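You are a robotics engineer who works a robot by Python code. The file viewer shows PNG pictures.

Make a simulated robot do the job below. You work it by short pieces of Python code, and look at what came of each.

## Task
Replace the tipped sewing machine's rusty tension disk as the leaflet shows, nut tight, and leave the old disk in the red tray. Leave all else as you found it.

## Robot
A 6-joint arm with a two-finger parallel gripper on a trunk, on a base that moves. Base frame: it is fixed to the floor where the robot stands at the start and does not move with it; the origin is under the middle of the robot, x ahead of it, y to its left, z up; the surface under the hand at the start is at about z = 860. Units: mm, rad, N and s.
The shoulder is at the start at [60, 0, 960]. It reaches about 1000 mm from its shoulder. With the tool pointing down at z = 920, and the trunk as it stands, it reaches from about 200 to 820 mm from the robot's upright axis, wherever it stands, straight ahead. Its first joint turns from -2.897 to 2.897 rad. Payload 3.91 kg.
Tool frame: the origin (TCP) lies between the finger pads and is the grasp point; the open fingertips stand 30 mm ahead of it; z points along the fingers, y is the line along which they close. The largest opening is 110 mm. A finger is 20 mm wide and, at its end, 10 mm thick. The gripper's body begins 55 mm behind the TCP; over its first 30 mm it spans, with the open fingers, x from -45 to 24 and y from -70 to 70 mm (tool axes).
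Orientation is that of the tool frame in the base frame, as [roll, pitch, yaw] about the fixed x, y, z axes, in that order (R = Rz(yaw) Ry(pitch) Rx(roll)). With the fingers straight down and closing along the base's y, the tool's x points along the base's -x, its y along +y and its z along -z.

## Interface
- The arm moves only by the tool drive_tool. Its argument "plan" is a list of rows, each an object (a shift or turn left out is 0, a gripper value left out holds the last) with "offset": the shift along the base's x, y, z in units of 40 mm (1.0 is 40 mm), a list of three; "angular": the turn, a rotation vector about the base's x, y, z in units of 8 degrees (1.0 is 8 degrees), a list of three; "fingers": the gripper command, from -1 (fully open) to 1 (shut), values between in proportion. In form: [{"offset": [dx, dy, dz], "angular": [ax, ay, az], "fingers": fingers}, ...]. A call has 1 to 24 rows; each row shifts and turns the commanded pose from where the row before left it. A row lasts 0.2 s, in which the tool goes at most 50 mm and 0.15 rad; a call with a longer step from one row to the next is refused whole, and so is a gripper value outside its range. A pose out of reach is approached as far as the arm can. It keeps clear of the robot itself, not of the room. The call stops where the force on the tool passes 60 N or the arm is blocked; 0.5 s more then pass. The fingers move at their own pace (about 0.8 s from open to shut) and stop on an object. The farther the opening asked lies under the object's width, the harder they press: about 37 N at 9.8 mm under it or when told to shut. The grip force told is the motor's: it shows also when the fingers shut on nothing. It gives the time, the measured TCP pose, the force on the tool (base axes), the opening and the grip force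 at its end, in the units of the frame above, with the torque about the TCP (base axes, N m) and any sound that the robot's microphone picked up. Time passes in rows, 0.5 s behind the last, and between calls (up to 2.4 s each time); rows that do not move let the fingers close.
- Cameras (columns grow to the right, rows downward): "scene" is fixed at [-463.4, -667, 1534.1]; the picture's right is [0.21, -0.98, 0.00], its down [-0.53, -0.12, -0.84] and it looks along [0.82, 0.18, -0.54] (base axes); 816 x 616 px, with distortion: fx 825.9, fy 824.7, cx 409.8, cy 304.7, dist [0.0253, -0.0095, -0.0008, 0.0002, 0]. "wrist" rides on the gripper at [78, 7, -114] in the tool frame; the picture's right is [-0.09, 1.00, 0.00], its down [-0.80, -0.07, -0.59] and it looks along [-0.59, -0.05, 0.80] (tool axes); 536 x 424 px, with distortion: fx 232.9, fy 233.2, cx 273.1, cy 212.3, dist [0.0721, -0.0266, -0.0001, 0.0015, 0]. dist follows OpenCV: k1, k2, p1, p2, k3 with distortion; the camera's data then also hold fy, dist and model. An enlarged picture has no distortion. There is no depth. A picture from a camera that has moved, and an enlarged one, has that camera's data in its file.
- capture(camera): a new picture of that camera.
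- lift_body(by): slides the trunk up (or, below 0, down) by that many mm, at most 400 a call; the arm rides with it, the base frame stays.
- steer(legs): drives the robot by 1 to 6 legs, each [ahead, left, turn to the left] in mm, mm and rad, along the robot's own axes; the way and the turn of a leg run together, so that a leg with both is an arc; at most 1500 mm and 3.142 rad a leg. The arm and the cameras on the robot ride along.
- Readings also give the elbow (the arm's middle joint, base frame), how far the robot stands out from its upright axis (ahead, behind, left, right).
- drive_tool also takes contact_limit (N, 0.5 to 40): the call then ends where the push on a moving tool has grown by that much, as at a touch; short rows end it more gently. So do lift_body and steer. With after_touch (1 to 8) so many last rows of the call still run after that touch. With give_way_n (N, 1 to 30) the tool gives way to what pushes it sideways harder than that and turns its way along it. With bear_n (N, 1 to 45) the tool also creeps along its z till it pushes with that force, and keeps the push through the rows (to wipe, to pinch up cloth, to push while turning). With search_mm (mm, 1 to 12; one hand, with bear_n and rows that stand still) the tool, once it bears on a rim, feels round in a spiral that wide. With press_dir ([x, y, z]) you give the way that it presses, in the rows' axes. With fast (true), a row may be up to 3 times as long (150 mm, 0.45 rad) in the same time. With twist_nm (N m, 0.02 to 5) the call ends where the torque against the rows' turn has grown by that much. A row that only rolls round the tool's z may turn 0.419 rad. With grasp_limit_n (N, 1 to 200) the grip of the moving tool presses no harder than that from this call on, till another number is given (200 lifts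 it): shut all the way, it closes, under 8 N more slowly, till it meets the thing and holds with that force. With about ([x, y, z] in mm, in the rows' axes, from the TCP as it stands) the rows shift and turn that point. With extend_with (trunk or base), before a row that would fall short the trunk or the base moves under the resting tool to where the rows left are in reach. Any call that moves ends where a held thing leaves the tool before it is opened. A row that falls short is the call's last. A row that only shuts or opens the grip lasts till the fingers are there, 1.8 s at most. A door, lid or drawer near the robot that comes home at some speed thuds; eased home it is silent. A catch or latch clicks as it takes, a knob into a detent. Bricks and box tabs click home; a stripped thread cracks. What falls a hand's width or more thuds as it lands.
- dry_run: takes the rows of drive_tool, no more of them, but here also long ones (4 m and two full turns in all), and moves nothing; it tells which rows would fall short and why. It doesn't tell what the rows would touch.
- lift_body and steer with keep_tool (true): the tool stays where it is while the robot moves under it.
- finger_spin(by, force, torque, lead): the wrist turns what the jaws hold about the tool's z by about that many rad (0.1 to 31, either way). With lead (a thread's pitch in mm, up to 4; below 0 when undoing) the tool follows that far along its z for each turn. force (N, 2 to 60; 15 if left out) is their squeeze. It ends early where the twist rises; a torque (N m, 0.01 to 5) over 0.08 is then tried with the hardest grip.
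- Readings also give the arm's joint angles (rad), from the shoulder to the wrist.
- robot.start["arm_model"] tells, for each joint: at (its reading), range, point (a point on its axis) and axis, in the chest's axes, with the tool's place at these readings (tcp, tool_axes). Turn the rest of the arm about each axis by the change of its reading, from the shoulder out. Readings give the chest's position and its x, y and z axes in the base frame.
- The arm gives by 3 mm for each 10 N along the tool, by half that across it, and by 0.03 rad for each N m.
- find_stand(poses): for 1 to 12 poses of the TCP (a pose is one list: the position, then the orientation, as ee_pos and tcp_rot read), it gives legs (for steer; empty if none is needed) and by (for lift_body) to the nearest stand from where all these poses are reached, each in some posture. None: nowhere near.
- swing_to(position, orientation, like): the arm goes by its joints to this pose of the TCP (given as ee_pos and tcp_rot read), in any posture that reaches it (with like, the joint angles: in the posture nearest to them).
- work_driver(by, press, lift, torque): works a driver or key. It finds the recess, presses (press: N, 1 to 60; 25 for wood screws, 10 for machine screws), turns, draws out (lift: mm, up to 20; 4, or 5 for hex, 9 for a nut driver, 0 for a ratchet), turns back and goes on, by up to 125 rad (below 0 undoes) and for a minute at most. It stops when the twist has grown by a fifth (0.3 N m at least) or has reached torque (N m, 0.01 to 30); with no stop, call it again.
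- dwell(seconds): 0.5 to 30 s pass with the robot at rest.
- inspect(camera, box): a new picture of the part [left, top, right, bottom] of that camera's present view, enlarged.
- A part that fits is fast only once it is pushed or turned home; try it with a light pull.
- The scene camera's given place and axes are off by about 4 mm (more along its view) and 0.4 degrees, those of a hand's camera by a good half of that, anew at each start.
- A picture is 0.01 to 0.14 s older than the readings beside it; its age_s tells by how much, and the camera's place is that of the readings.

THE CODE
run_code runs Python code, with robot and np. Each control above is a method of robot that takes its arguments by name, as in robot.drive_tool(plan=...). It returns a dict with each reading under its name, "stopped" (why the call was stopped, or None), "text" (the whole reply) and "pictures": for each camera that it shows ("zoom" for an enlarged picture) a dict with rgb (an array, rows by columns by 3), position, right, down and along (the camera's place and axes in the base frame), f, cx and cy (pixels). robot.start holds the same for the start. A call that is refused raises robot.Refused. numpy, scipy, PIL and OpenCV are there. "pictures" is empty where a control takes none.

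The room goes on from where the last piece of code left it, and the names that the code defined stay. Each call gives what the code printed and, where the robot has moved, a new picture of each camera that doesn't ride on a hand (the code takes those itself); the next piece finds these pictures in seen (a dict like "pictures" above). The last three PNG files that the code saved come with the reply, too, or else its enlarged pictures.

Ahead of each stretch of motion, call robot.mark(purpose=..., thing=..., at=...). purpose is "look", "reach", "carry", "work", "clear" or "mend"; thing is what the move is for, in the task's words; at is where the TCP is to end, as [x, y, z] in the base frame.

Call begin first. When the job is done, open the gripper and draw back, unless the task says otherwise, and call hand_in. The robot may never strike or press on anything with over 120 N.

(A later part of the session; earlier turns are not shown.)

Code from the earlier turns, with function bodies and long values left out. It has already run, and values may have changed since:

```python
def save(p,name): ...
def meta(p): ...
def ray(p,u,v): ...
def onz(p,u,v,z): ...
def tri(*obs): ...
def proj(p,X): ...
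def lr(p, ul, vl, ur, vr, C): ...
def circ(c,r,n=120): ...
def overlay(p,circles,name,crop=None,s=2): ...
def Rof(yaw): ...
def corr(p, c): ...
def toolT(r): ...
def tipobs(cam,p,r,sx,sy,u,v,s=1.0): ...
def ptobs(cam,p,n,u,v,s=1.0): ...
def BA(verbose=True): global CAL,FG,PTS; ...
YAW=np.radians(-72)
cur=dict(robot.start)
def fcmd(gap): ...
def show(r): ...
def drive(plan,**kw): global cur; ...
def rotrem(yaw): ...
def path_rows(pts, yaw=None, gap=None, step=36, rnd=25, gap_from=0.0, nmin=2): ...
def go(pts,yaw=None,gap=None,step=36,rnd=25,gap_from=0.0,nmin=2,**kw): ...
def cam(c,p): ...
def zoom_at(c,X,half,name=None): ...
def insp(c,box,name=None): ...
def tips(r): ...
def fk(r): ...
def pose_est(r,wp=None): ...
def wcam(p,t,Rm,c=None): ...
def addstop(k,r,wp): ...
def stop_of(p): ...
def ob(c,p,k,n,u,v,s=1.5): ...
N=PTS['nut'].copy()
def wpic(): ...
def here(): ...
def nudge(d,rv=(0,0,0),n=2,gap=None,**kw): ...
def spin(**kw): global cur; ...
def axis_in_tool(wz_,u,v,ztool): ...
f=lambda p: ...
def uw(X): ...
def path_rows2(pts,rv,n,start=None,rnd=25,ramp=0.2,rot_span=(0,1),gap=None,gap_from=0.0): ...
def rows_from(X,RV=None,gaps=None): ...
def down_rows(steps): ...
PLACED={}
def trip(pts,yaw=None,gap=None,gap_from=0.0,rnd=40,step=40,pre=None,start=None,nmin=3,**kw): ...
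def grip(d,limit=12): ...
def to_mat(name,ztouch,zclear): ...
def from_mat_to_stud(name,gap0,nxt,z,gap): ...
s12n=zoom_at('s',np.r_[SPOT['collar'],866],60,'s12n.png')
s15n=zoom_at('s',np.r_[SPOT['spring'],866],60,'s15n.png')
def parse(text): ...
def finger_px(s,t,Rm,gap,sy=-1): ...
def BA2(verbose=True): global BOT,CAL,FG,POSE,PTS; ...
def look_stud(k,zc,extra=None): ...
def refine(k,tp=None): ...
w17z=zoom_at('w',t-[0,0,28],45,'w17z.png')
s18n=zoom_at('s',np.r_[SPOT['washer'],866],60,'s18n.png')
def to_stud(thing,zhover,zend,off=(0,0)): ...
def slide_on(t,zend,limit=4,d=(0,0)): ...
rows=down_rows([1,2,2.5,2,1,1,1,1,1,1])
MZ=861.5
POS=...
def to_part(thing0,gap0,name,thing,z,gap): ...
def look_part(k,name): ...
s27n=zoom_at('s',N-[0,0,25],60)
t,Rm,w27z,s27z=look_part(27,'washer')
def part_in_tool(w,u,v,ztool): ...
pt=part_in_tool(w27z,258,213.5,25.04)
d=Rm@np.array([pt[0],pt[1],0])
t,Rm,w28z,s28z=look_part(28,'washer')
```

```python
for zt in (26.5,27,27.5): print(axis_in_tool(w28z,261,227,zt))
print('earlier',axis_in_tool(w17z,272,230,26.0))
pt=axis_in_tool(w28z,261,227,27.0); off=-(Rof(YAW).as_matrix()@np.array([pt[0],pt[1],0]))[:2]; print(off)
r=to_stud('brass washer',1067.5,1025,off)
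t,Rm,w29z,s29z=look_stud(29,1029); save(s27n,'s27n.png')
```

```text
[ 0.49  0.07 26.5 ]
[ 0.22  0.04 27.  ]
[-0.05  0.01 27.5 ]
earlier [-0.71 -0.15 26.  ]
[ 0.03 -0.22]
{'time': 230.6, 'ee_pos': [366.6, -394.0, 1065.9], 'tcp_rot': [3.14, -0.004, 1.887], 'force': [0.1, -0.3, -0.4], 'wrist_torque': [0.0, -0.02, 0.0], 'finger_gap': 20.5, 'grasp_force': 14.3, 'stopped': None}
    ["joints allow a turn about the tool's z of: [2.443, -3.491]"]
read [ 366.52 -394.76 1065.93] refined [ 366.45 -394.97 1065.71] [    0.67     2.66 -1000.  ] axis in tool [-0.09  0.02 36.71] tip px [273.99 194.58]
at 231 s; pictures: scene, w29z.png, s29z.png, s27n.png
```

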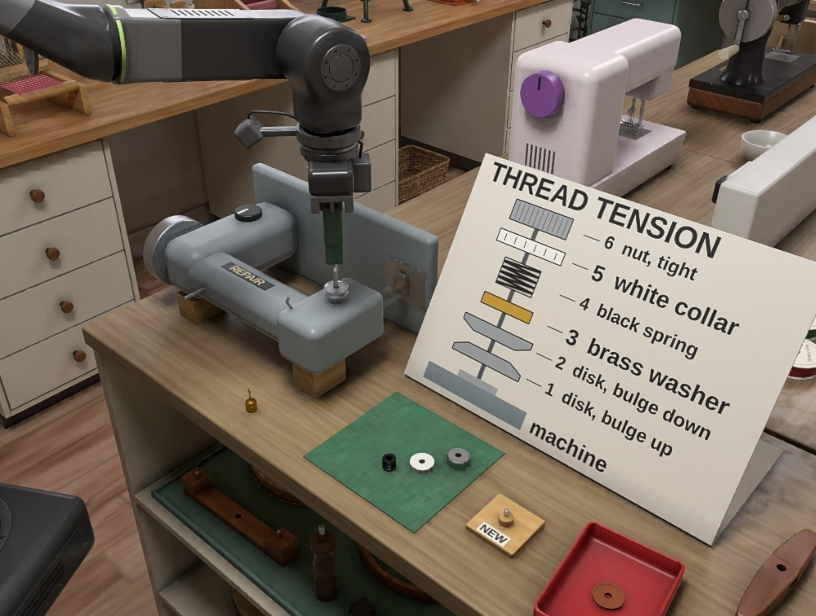

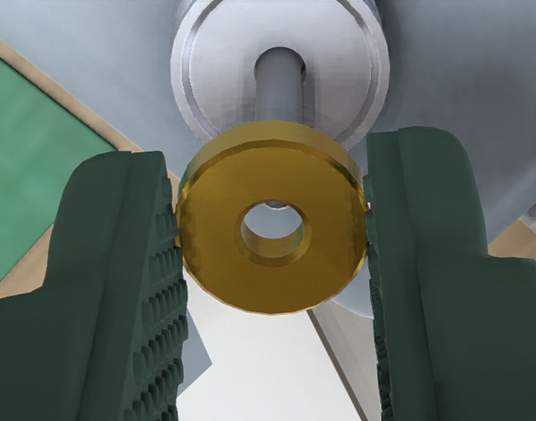

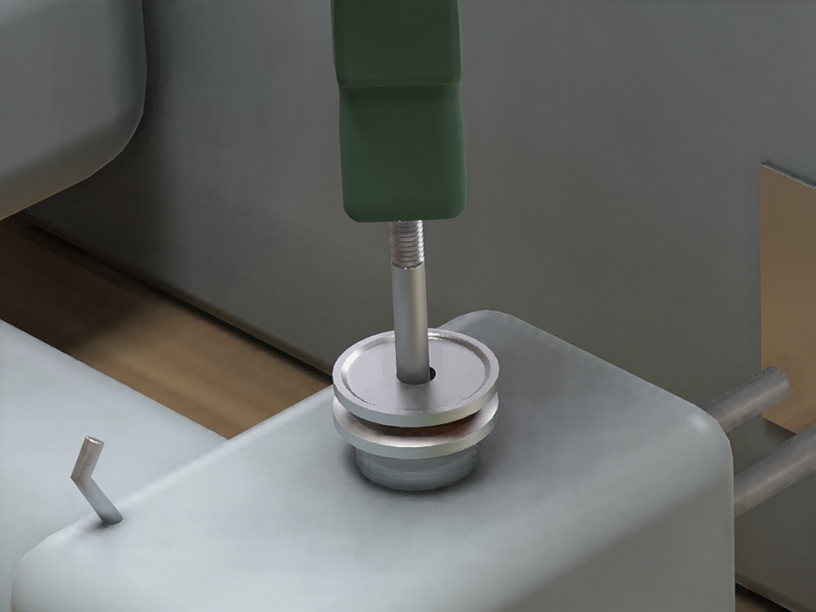

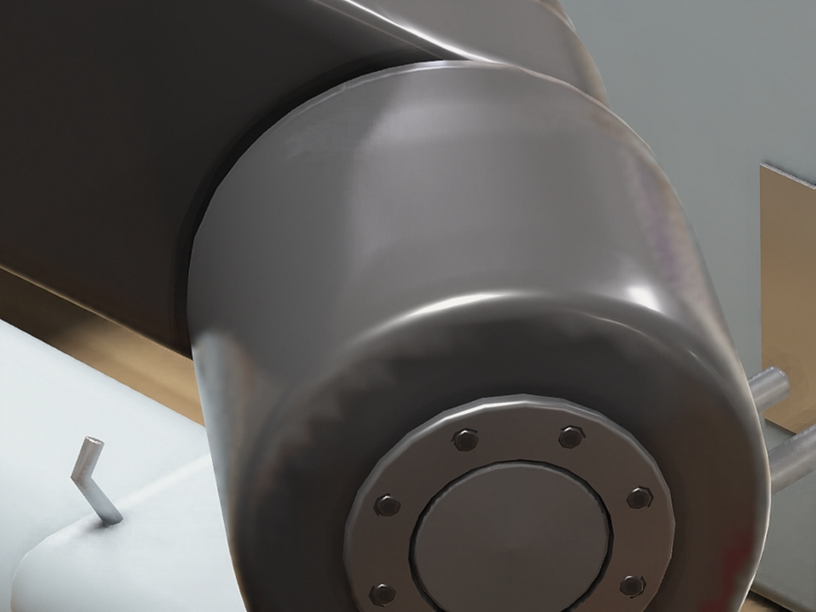

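```python
r=slide_on(t,1024.8,limit=6,d=(0.4,0.0))
t,Rm,w30z,s30z=look_stud(30,995)
```

```text
{'time': 232.9, 'ee_pos': [366.8, -394.1, 1047.5], 'tcp_rot': [3.14, -0.006, 1.887], 'force': [-1.0, 1.1, -0.7], 'wrist_torque': [0.04, 0.02, -0.02], 'finger_gap': 20.5, 'grasp_force': 13.4, 'stopped': "stopped in row 9: the force on the tool changed by as much as was asked; the commanded pose now lies on the row's line, as far along as the tool got"}
    ["joints allow a turn about the tool's z of: [2.443, -3.491]", "stopped in row 9: the force on the tool changed by as much as was asked; the commanded pose now lies on the row's line, as far along as the tool got"]
read [ 366.57 -395.18 1047.6 ] refined [ 366.96 -395.6  1047.98] [   0.12    3.43 -999.99] axis in tool [ 0.59 -0.27 52.98] tip px [263.46 325.09]
at 233 s; pictures: scene, w30z.png, s30z.png
```

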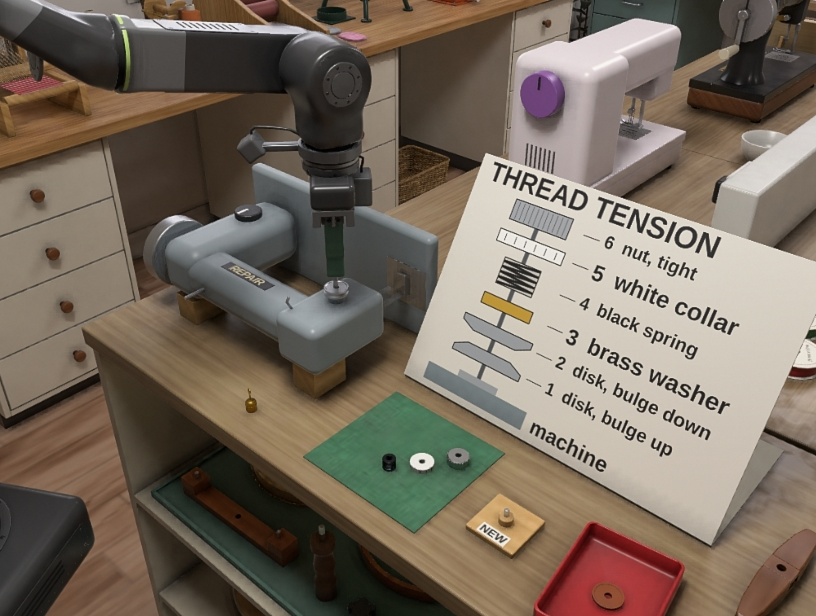

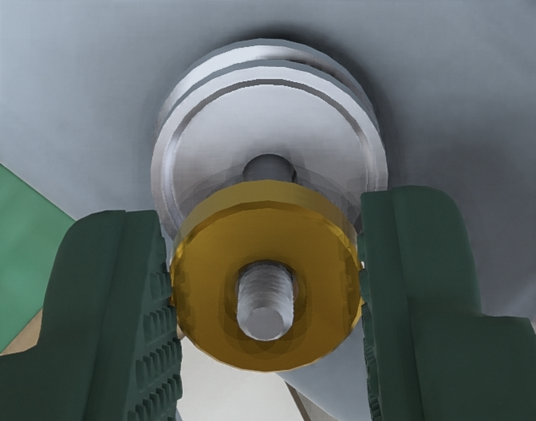

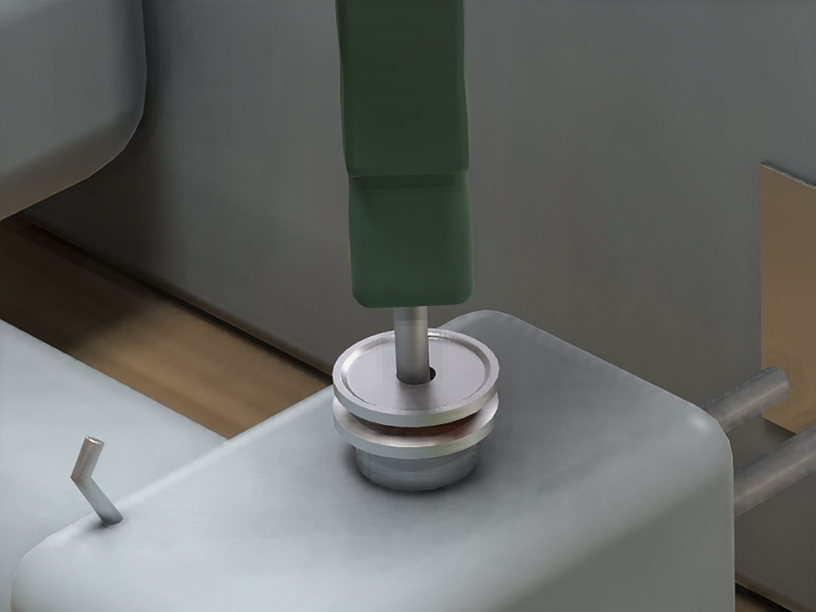

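```python
print(axis_in_tool(w30z,265,289,27.0), axis_in_tool(w29z,273,233.5,27.0))
rows=down_rows([1,2,2.5,2.5,2.5,2.5,2.5,2.5,2,1.5,1,1,1,1]); rows[0]['offset'][0]=-0.3/40; rows[0]['offset'][1]=0.6/40
r=drive(rows,contact_limit=5)
t,Rm,w31z,s31z=look_stud(31,995)
```

```text
[ 0.6  -0.17 27.  ] [ 0.15  0.02 27.  ]
{'time': 236.3, 'ee_pos': [367.3, -394.3, 1024.9], 'tcp_rot': [3.14, -0.004, 1.887], 'force': [0.5, -0.5, -1.2], 'wrist_torque': [0.02, 0.01, 0.0], 'finger_gap': 20.5, 'grasp_force': 14.9, 'stopped': "stopped in row 14: the force on the tool changed by as much as was asked; the commanded pose now lies on the row's line, as far along as the tool got"}
    ["joints allow a turn about the tool's z of: [2.443, -3.491]", "stopped in row 14: the force on the tool changed by as much as was asked; the commanded pose now lies on the row's line, as far along as the tool got"]
read [ 367.21 -394.85 1025.1 ] refined [ 367.2  -394.56 1025.22] [    0.39     2.46 -1000.  ] axis in tool [-0.23 -0.8  30.22] tip px [261.76 363.38]
at 236 s; pictures: scene, w31z.png, s31z.png
```

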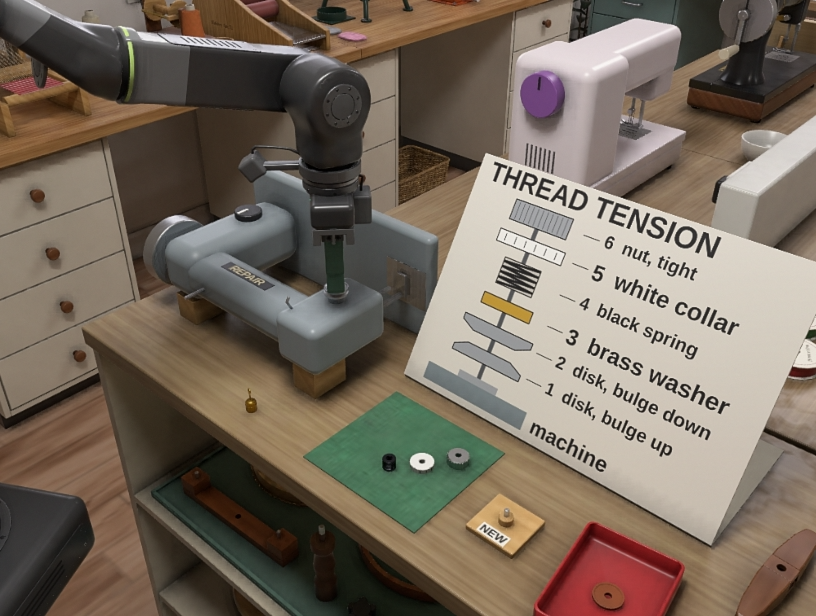

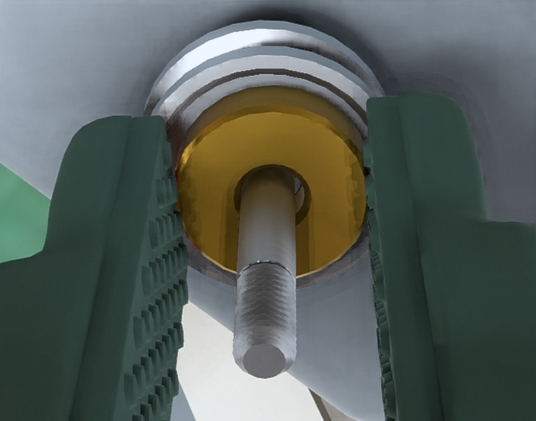

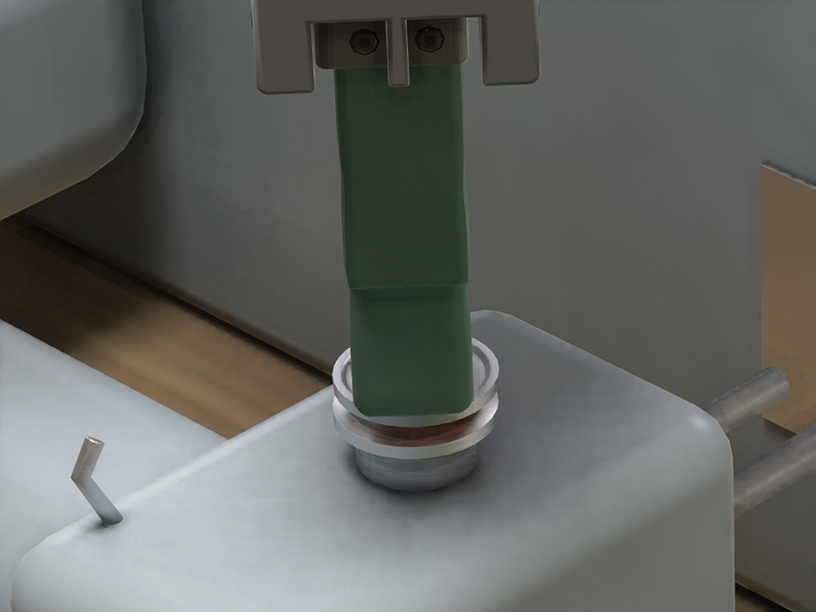

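```python
def to_part(thing0,gap0,name,thing,z,gap,comp=(0.4,-1.2,0.5)):
    t,Rm=here(); p=POS[name]
    robot.mark(purpose='clear',thing=thing0,at=list(t))
    drive([dict(fingers=fcmd(gap0))])
    t,Rm=here()
    robot.mark(purpose='reach',thing=thing,at=[p[0],p[1],z])
    x,y=p[0]+comp[0],p[1]+comp[1]
    return trip([[t[0],t[1],1088],[x,y,1030],[x,y,z+comp[2]]],rnd=[24,70],step=28,gap=gap,gap_from=0.4)
r=to_part('brass washer',33,'spring','black spring',894.3,None)
t,Rm,w32z,s32z=look_part(32,'spring'); s32n=zoom_at('s',N-[0,0,25],60,'s32n.png')
```

```text
{'time': 237.1, 'ee_pos': [367.7, -394.5, 1025.1], 'tcp_rot': [3.14, -0.006, 1.887], 'force': [-0.1, -0.9, 0.4], 'wrist_torque': [0.0, -0.08, -0.02], 'finger_gap': 33.4, 'grasp_force': 0.0, 'stopped': None}
    ['mean force: [0.08, -0.23, -0.2]', "joints allow a turn about the tool's z of: [2.443, -3.491]"]
{'time': 241.9, 'ee_pos': [209.0, -499.2, 894.6], 'tcp_rot': [3.137, 0.003, 1.887], 'force': [-1.1, -0.9, 0.0], 'wrist_torque': [0.02, 0.0, -0.04], 'finger_gap': 33.4, 'grasp_force': 0.1, 'stopped': None}
    ["joints allow a turn about the tool's z of: [2.793, -2.967]"]
pose [ 208.52 -499.29  895.33] [   4.19   -1.75 -999.99] part in tool [-0.    0.2  19.33] px [274.05 216.76]
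at 242 s; pictures: scene, w32z.png, s32z.png, s32n.png
```

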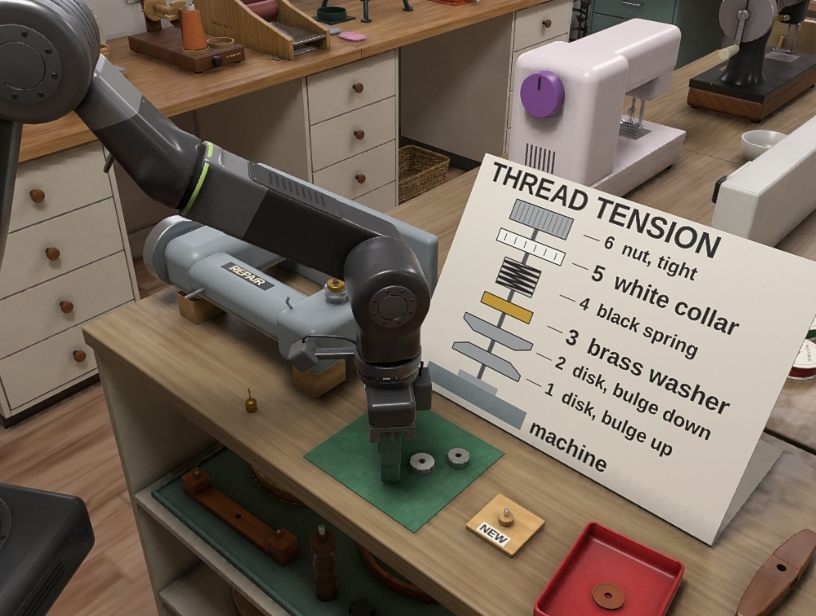

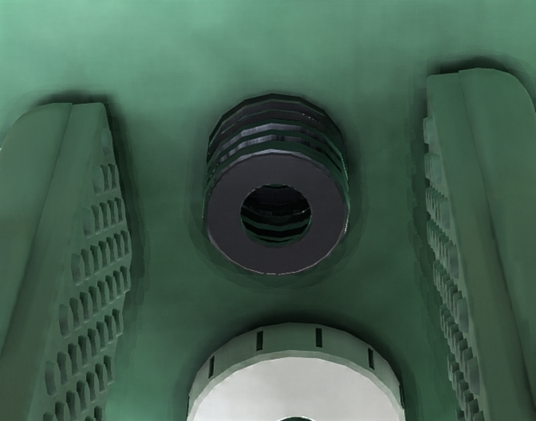

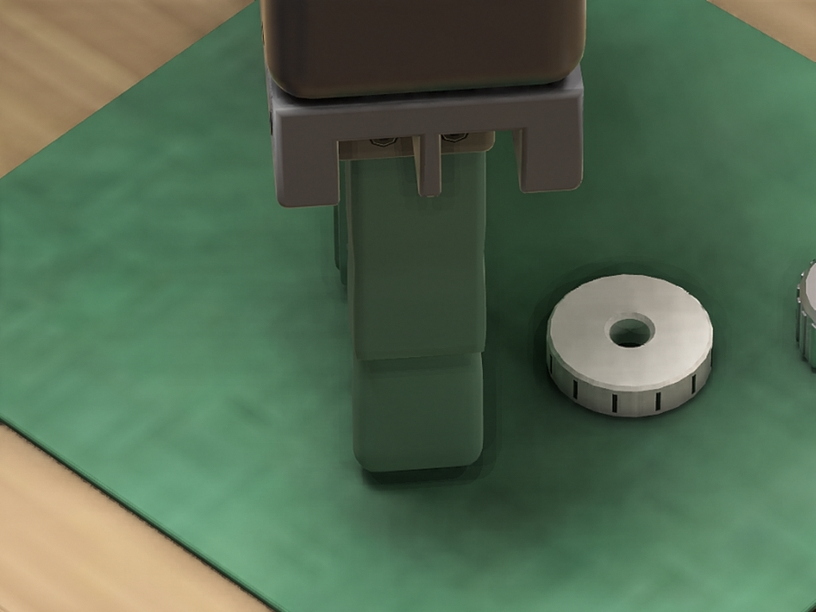

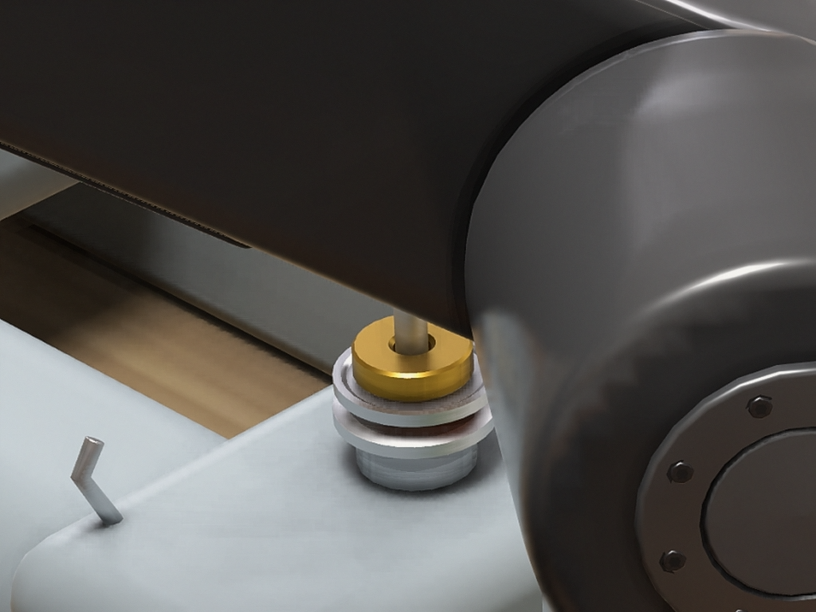

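```python
r=grip(np.zeros(3),limit=12)
assert 13<r['finger_gap']<17
w33z=zoom_at('w',POS['spring'],45,'w33z.png')
r=to_stud('black spring',1068.3,1032)
t,Rm,w34z,s34z=look_stud(34,1029)
```

```text
{'time': 243.7, 'ee_pos': [208.5, -498.9, 894.9], 'tcp_rot': [3.137, 0.003, 1.887], 'force': [1.0, -0.2, -0.6], 'wrist_torque': [0.03, 0.02, 0.01], 'finger_gap': 15.3, 'grasp_force': 10.1, 'stopped': None}
    ['mean force: [0.22, 0.04, -0.01]', "joints allow a turn about the tool's z of: [2.793, -2.967]"]
{'time': 248.4, 'ee_pos': [368.4, -395.8, 1066.7], 'tcp_rot': [-3.14, 0.001, 1.886], 'force': [0.7, -0.7, 0.5], 'wrist_torque': [-0.01, 0.02, 0.01], 'finger_gap': 15.1, 'grasp_force': 10.1, 'stopped': None}
    ["joints allow a turn about the tool's z of: [2.443, -3.491]"]
read [ 368.32 -396.24 1066.36] refined [ 368.34 -395.84 1066.6 ] [    0.06    -2.79 -1000.  ] axis in tool [ 1.51 -1.42 37.6 ] tip px [272.13 203.22]
at 248 s; pictures: scene, w33z.png, w34z.png, s34z.png
```

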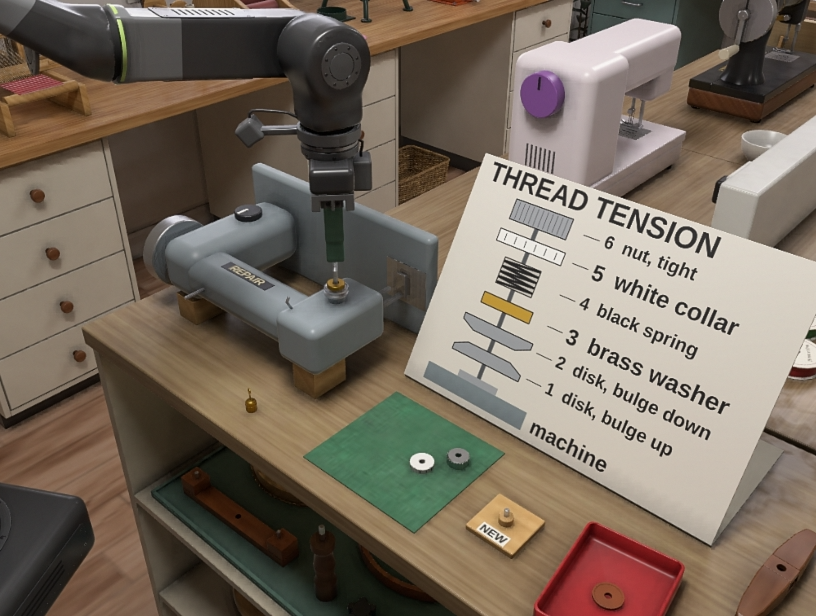

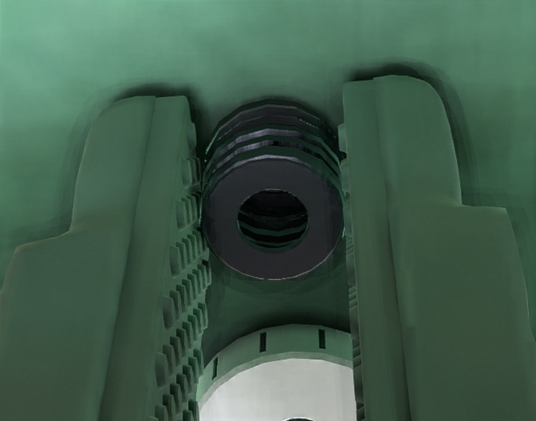

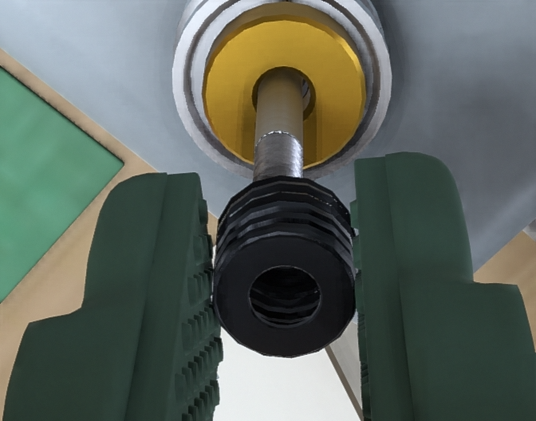

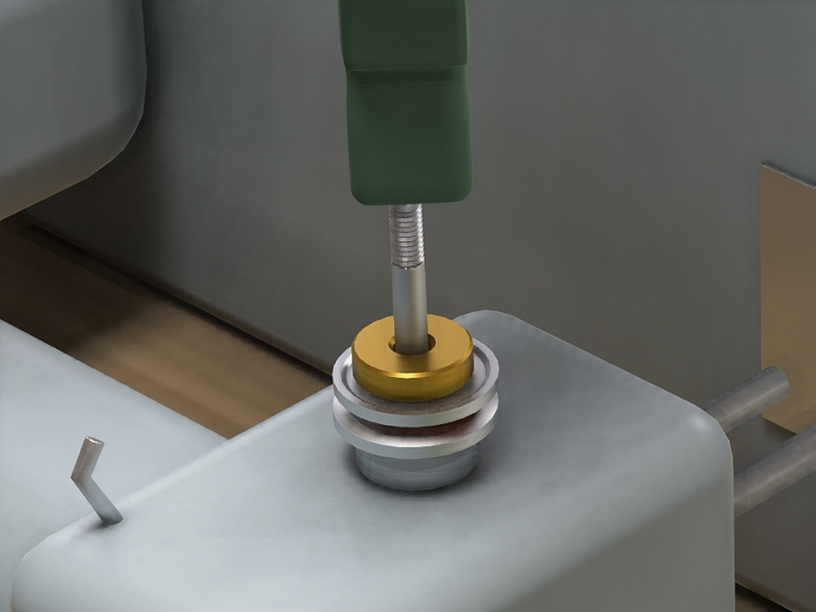

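```python
print(axis_in_tool(w34z,285,296,19.0))
def slide_on(t,zend,limit=5,d=(0,0),v=2.8):
    total=t[2]-zend+2.5
    steps=[0.5,0.8,1.5,1.5,2,2]; rest=total-sum(steps)-5.0
    n=int(np.ceil(rest/v)); steps+=[rest/n]*n+[1.0]*5
    rows=down_rows(steps); rows[0]['offset'][0]=float(d[0])/40; rows[0]['offset'][1]=float(d[1])/40
    return drive(rows,contact_limit=limit)
d=Rm@np.array([1.4,-1.0,0]); print(d)
r=slide_on(t,1031.9,d=d[:2])
t,Rm,w35z,s35z=look_stud(35,1005)
```

```text
[-0.1  0.1 19. ]
[-1.39  1.02 -0.  ]
{'time': 251.3, 'ee_pos': [365.7, -395.0, 1050.4], 'tcp_rot': [3.141, 0.001, 1.886], 'force': [1.5, 0.8, -0.6], 'wrist_torque': [0.04, -0.03, -0.01], 'finger_gap': 15.1, 'grasp_force': 9.4, 'stopped': "stopped in row 12: the force on the tool changed by as much as was asked; the commanded pose now lies on the row's line, as far along as the tool got"}
    ["joints allow a turn about the tool's z of: [2.443, -3.491]", "stopped in row 12: the force on the tool changed by as much as was asked; the commanded pose now lies on the row's line, as far along as the tool got"]
read [ 365.56 -394.35 1049.18] refined [ 365.7  -394.62 1049.25] [    0.98    -0.81 -1000.  ] axis in tool [-0.51  0.66 44.25] tip px [273.08 289.45]
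at 251 s; pictures: scene, w35z.png, s35z.png
```

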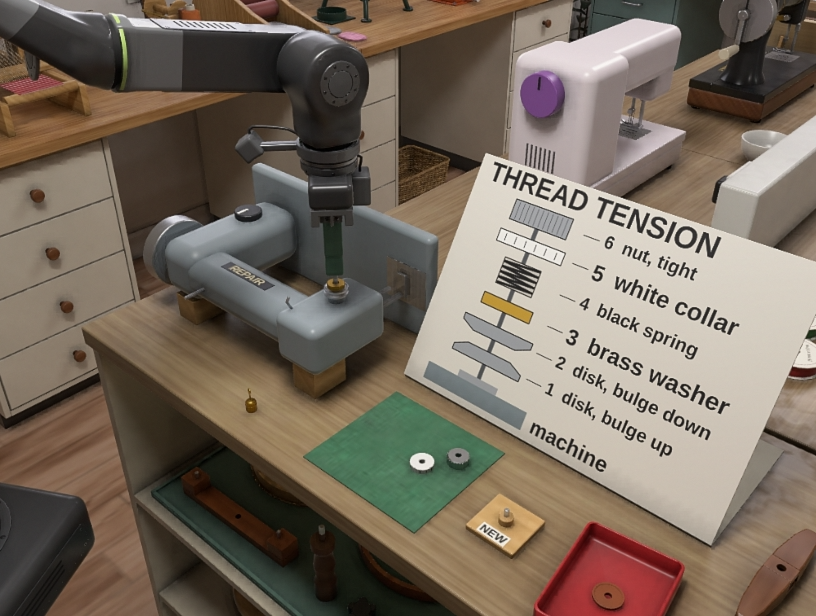

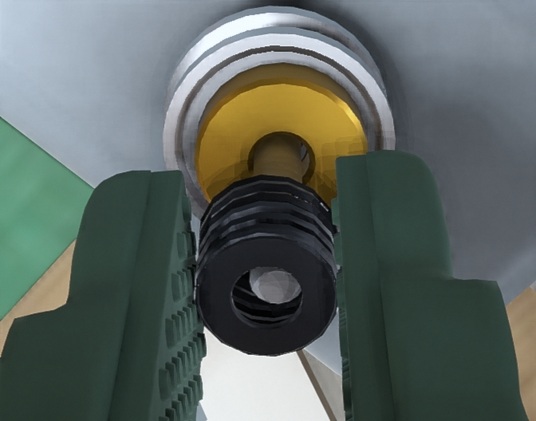

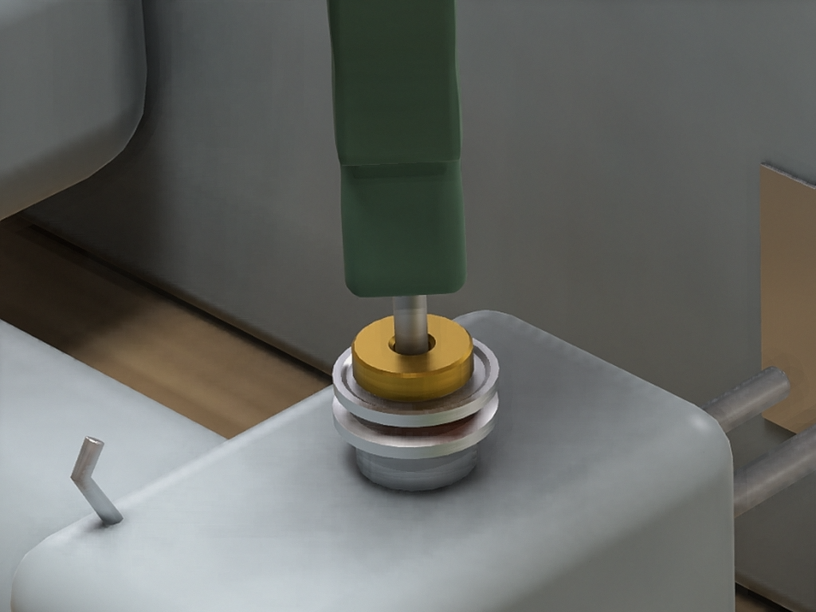

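```python
rows=down_rows([0.3,1.5,2.5,2.5,2.5,2.5,2,1.5,1,1,1,1,0.7]); rows[0]['offset'][0]=0.7/40; rows[0]['offset'][1]=-0.1/40
r=drive(rows,contact_limit=5)
t,Rm,w36z,s36z=look_stud(36,1005)
```

```text
{'time': 254.2, 'ee_pos': [366.1, -393.7, 1032.0], 'tcp_rot': [3.141, 0.006, 1.887], 'force': [1.5, -0.1, 4.3], 'wrist_torque': [-0.04, -0.02, -0.01], 'finger_gap': 15.1, 'grasp_force': 9.3, 'stopped': None}
    ["joints allow a turn about the tool's z of: [2.443, -3.491]"]
read [ 366.02 -393.95 1031.12] refined [ 365.95 -394.23 1030.86] [   3.86   -5.03 -999.98] axis in tool [-0.7   0.27 25.87] tip px [268.68 310.54]
at 254 s; pictures: scene, w36z.png, s36z.png
```

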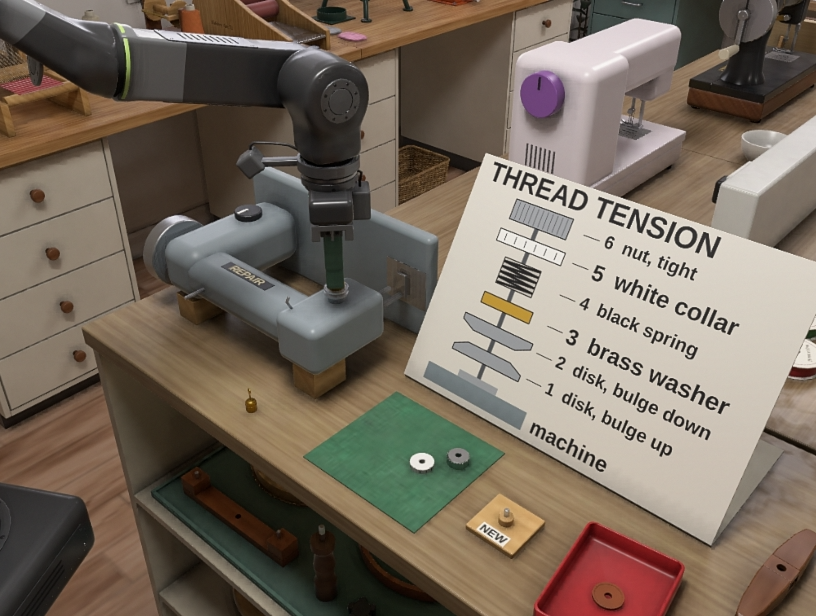

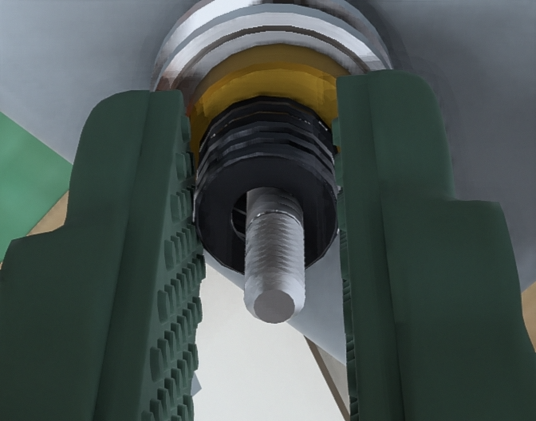

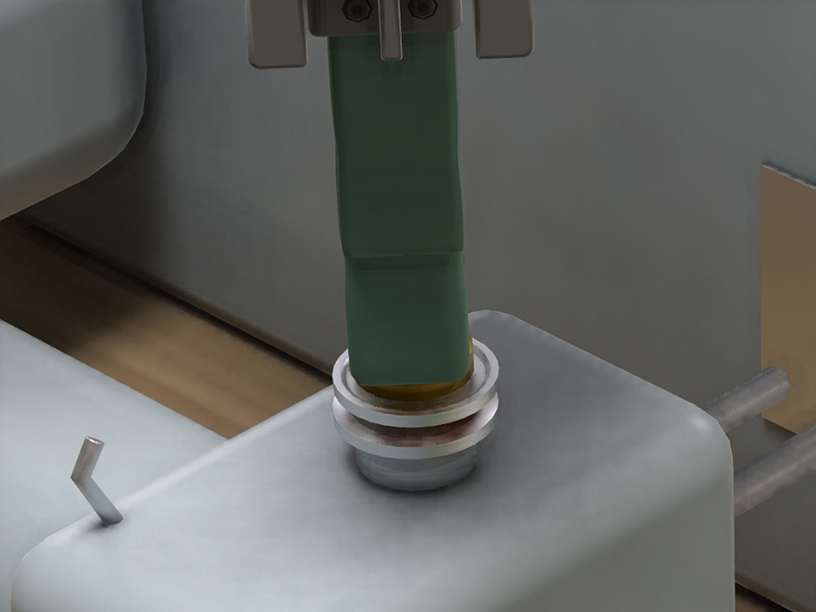

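```python
r=to_part('black spring',29,'collar','white collar',893.0,41)
t,Rm,w37z,s37z=look_part(37,'collar'); s37n=zoom_at('s',N-[0,0,25],60,'s37n.png')
```

```text
{'time': 255.7, 'ee_pos': [365.8, -393.9, 1031.6], 'tcp_rot': [3.141, 0.001, 1.887], 'force': [-0.2, -0.1, -0.3], 'wrist_torque': [-0.01, -0.02, -0.01], 'finger_gap': 29.0, 'grasp_force': 0.1, 'stopped': None}
    ['mean force: [0.44, 0.16, 0.06]', "joints allow a turn about the tool's z of: [2.443, -3.491]"]
{'time': 260.3, 'ee_pos': [220.3, -534.3, 892.8], 'tcp_rot': [3.139, 0.005, 1.885], 'force': [0.3, 1.3, 1.9], 'wrist_torque': [0.08, 0.08, -0.06], 'finger_gap': 41.2, 'grasp_force': 0.1, 'stopped': None}
    ["joints allow a turn about the tool's z of: [2.793, -2.967]"]
pose [ 220.39 -535.08  892.3 ] [   3.41   -4.83 -999.98] part in tool [ 0.64  0.12 24.79] px [267.43 221.62]
at 260 s; pictures: scene, w37z.png, s37z.png, s37n.png
```

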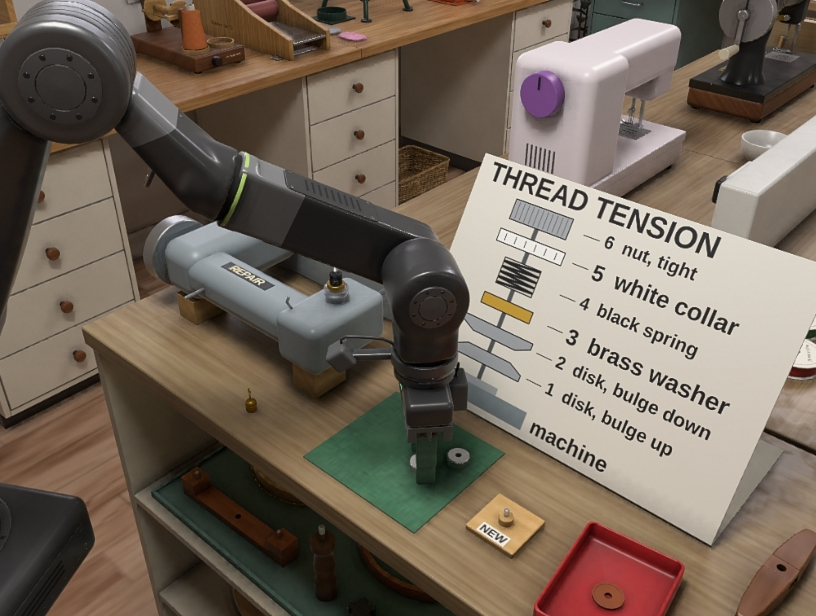

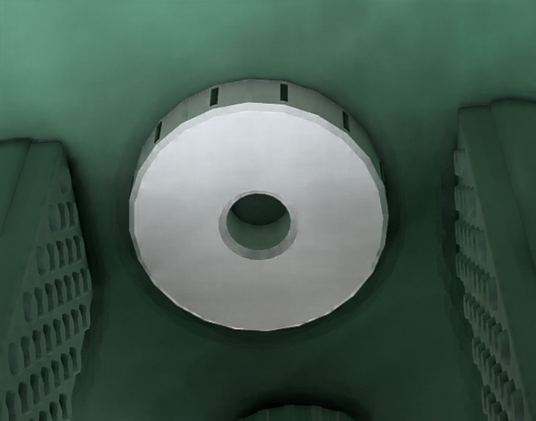

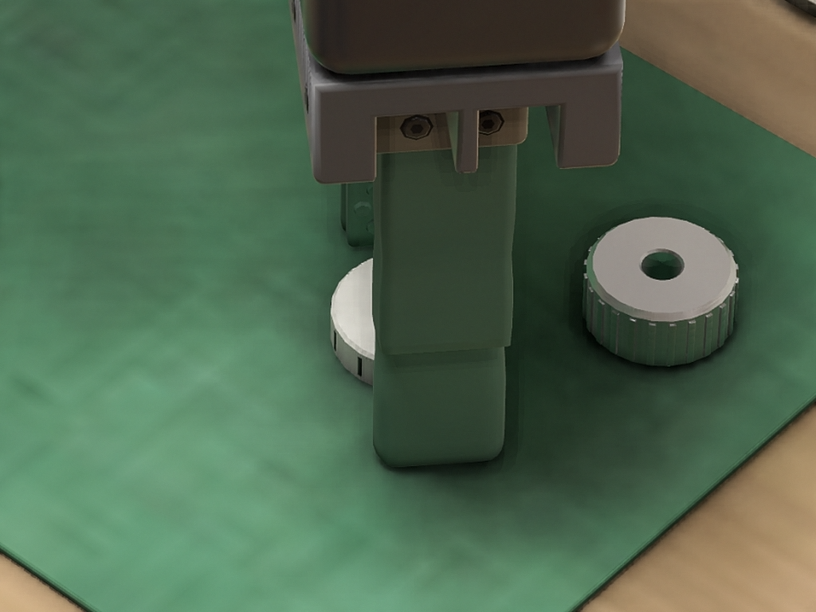

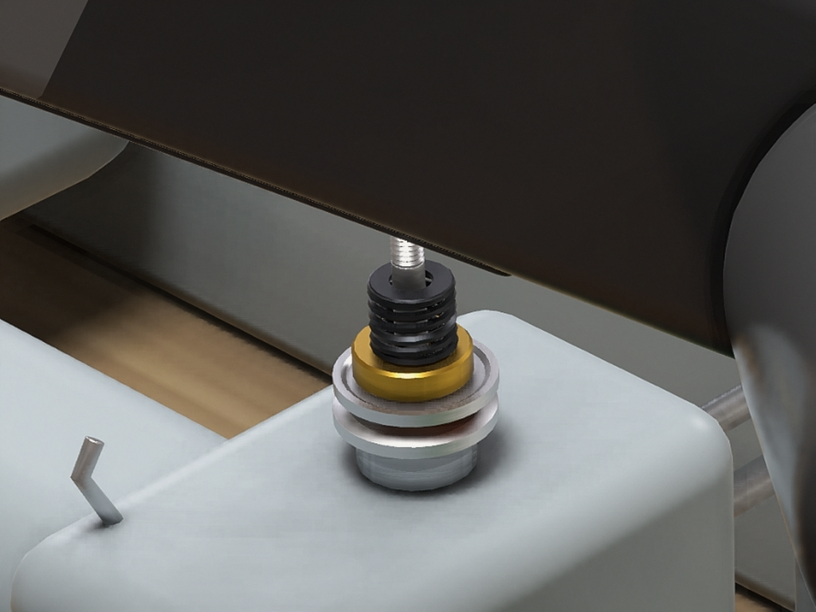

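```python
pt=axis_in_tool(w37z,258.5,225,24.4); print(pt)
d=Rm@np.array([pt[0]*0.6,pt[1]*0.7,0]); d[2]=0.8
r=grip(d,limit=15)
t,Rm,w38z,s38z=look_part(38,'collar')
```

```text
[ 0.53 -0.85 24.4 ]
{'time': 261.8, 'ee_pos': [219.9, -535.7, 891.9], 'tcp_rot': [3.14, 0.003, 1.887], 'force': [0.3, -0.7, -0.3], 'wrist_torque': [-0.03, -0.02, 0.0], 'finger_gap': 26.7, 'grasp_force': 14.6, 'stopped': None}
    ["joints allow a turn about the tool's z of: [2.793, -2.967]"]
pose [ 219.76 -536.54  892.51] [    1.48    -1.97 -1000.  ] part in tool [ 1.74  1.2  25.01] px [276.31 210.87]
at 262 s; pictures: scene, w38z.png, s38z.png
```

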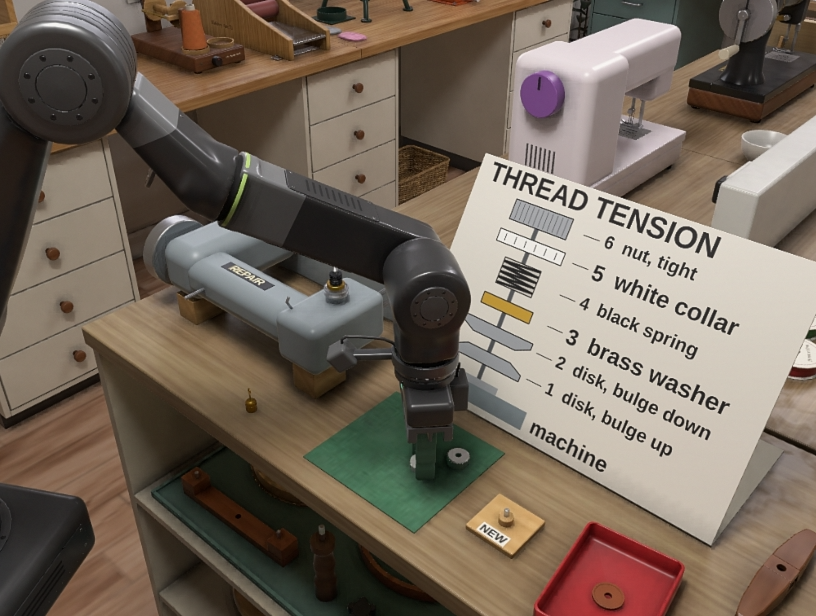

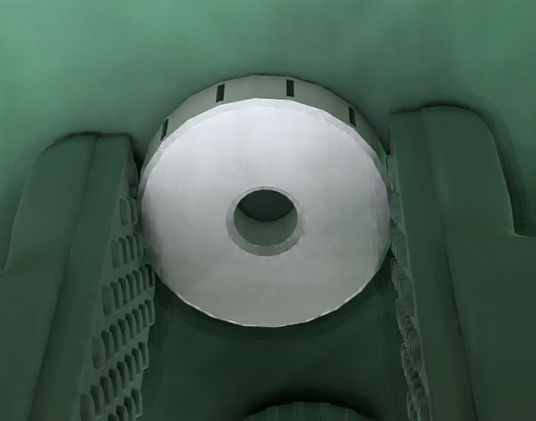

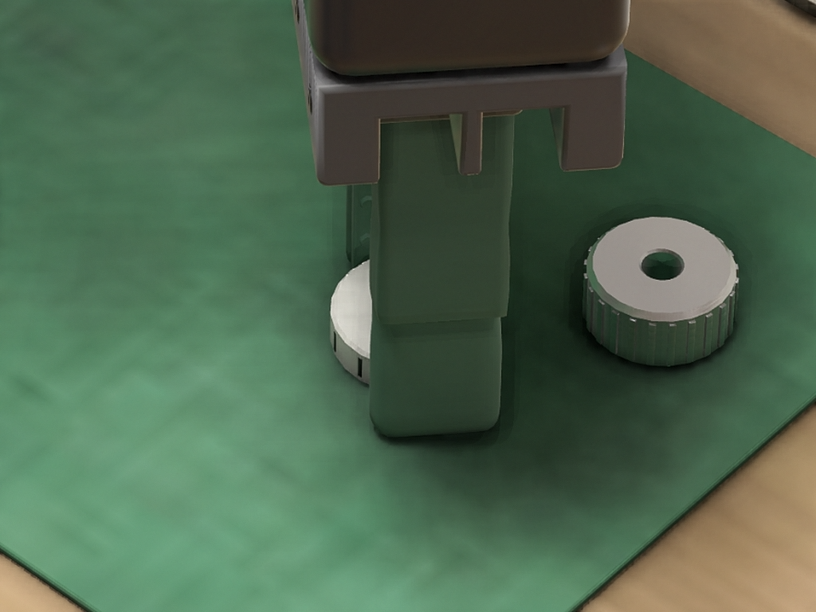

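```python
pt=axis_in_tool(w38z,265,221,24.5); print(pt); off=-(Rof(YAW).as_matrix()@np.array([pt[0],pt[1],0]))[:2]; print(off)
r=to_stud('white collar',1065,1043.3,off+np.array([-0.5,0.3]))
t,Rm,w39z,s39z=look_stud(39,1029)
```

```text
[ 0.9  -0.11 24.5 ]
[ 0.38 -0.82]
{'time': 267.1, 'ee_pos': [367.2, -394.7, 1064.2], 'tcp_rot': [-3.141, 0.001, 1.887], 'force': [0.3, 0.3, -0.3], 'wrist_torque': [0.02, -0.01, -0.01], 'finger_gap': 26.4, 'grasp_force': 14.1, 'stopped': None}
    ["joints allow a turn about the tool's z of: [2.443, -3.491]"]
read [ 367.14 -395.46 1064.8 ] refined [ 367.24 -395.81 1064.77] [    0.54    -0.86 -1000.  ] axis in tool [ 1.08 -0.42 35.76] tip px [275.  189.6]
at 267 s; pictures: scene, w39z.png, s39z.png
```

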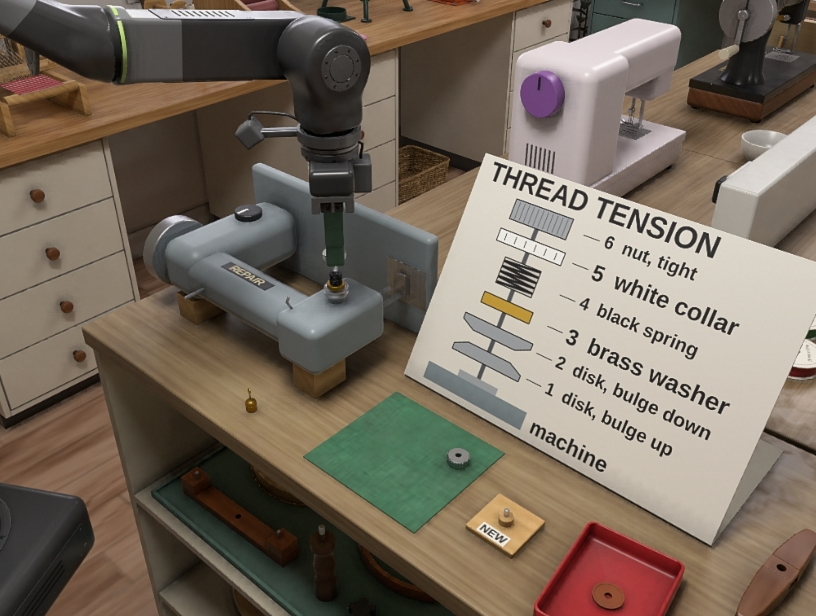

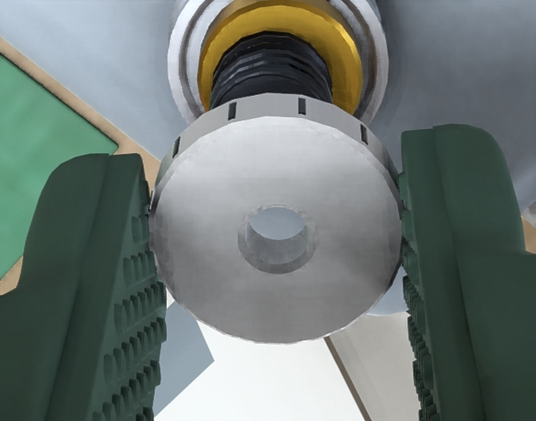

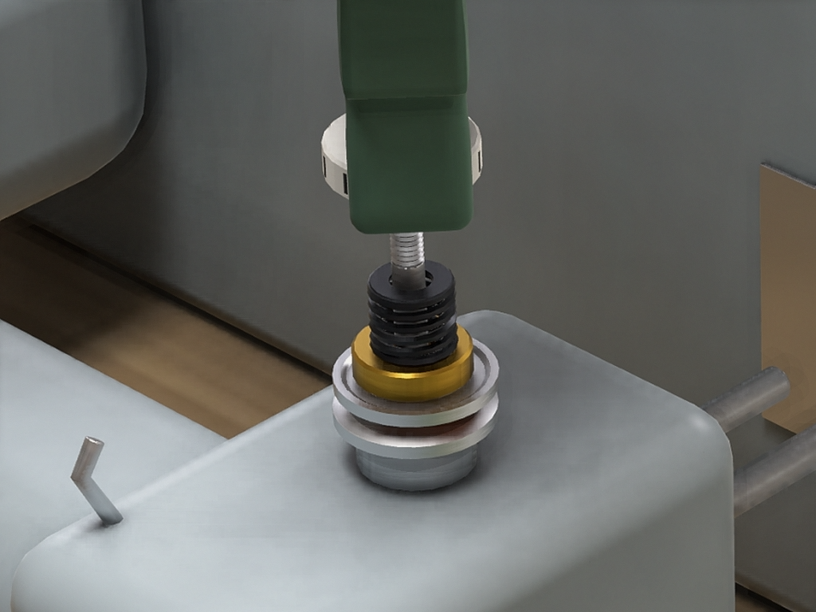

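```python
r=slide_on(t,1043.3,d=(0,0),v=2.5)
t,Rm,w40z,s40z=look_stud(40,1015)
```

```text
{'time': 270.4, 'ee_pos': [367.3, -395.6, 1043.9], 'tcp_rot': [3.14, 0.005, 1.887], 'force': [1.2, -0.7, 4.5], 'wrist_torque': [-0.02, -0.04, 0.0], 'finger_gap': 26.4, 'grasp_force': 14.6, 'stopped': None}
    ["joints allow a turn about the tool's z of: [2.443, -3.491]"]
read [ 366.97 -395.81 1043.38] refined [ 366.68 -395.45 1043.12] [   3.7    -3.9  -999.99] axis in tool [ 0.67 -0.06 28.11] tip px [270.91 261.25]
at 270 s; pictures: scene, w40z.png, s40z.png
```

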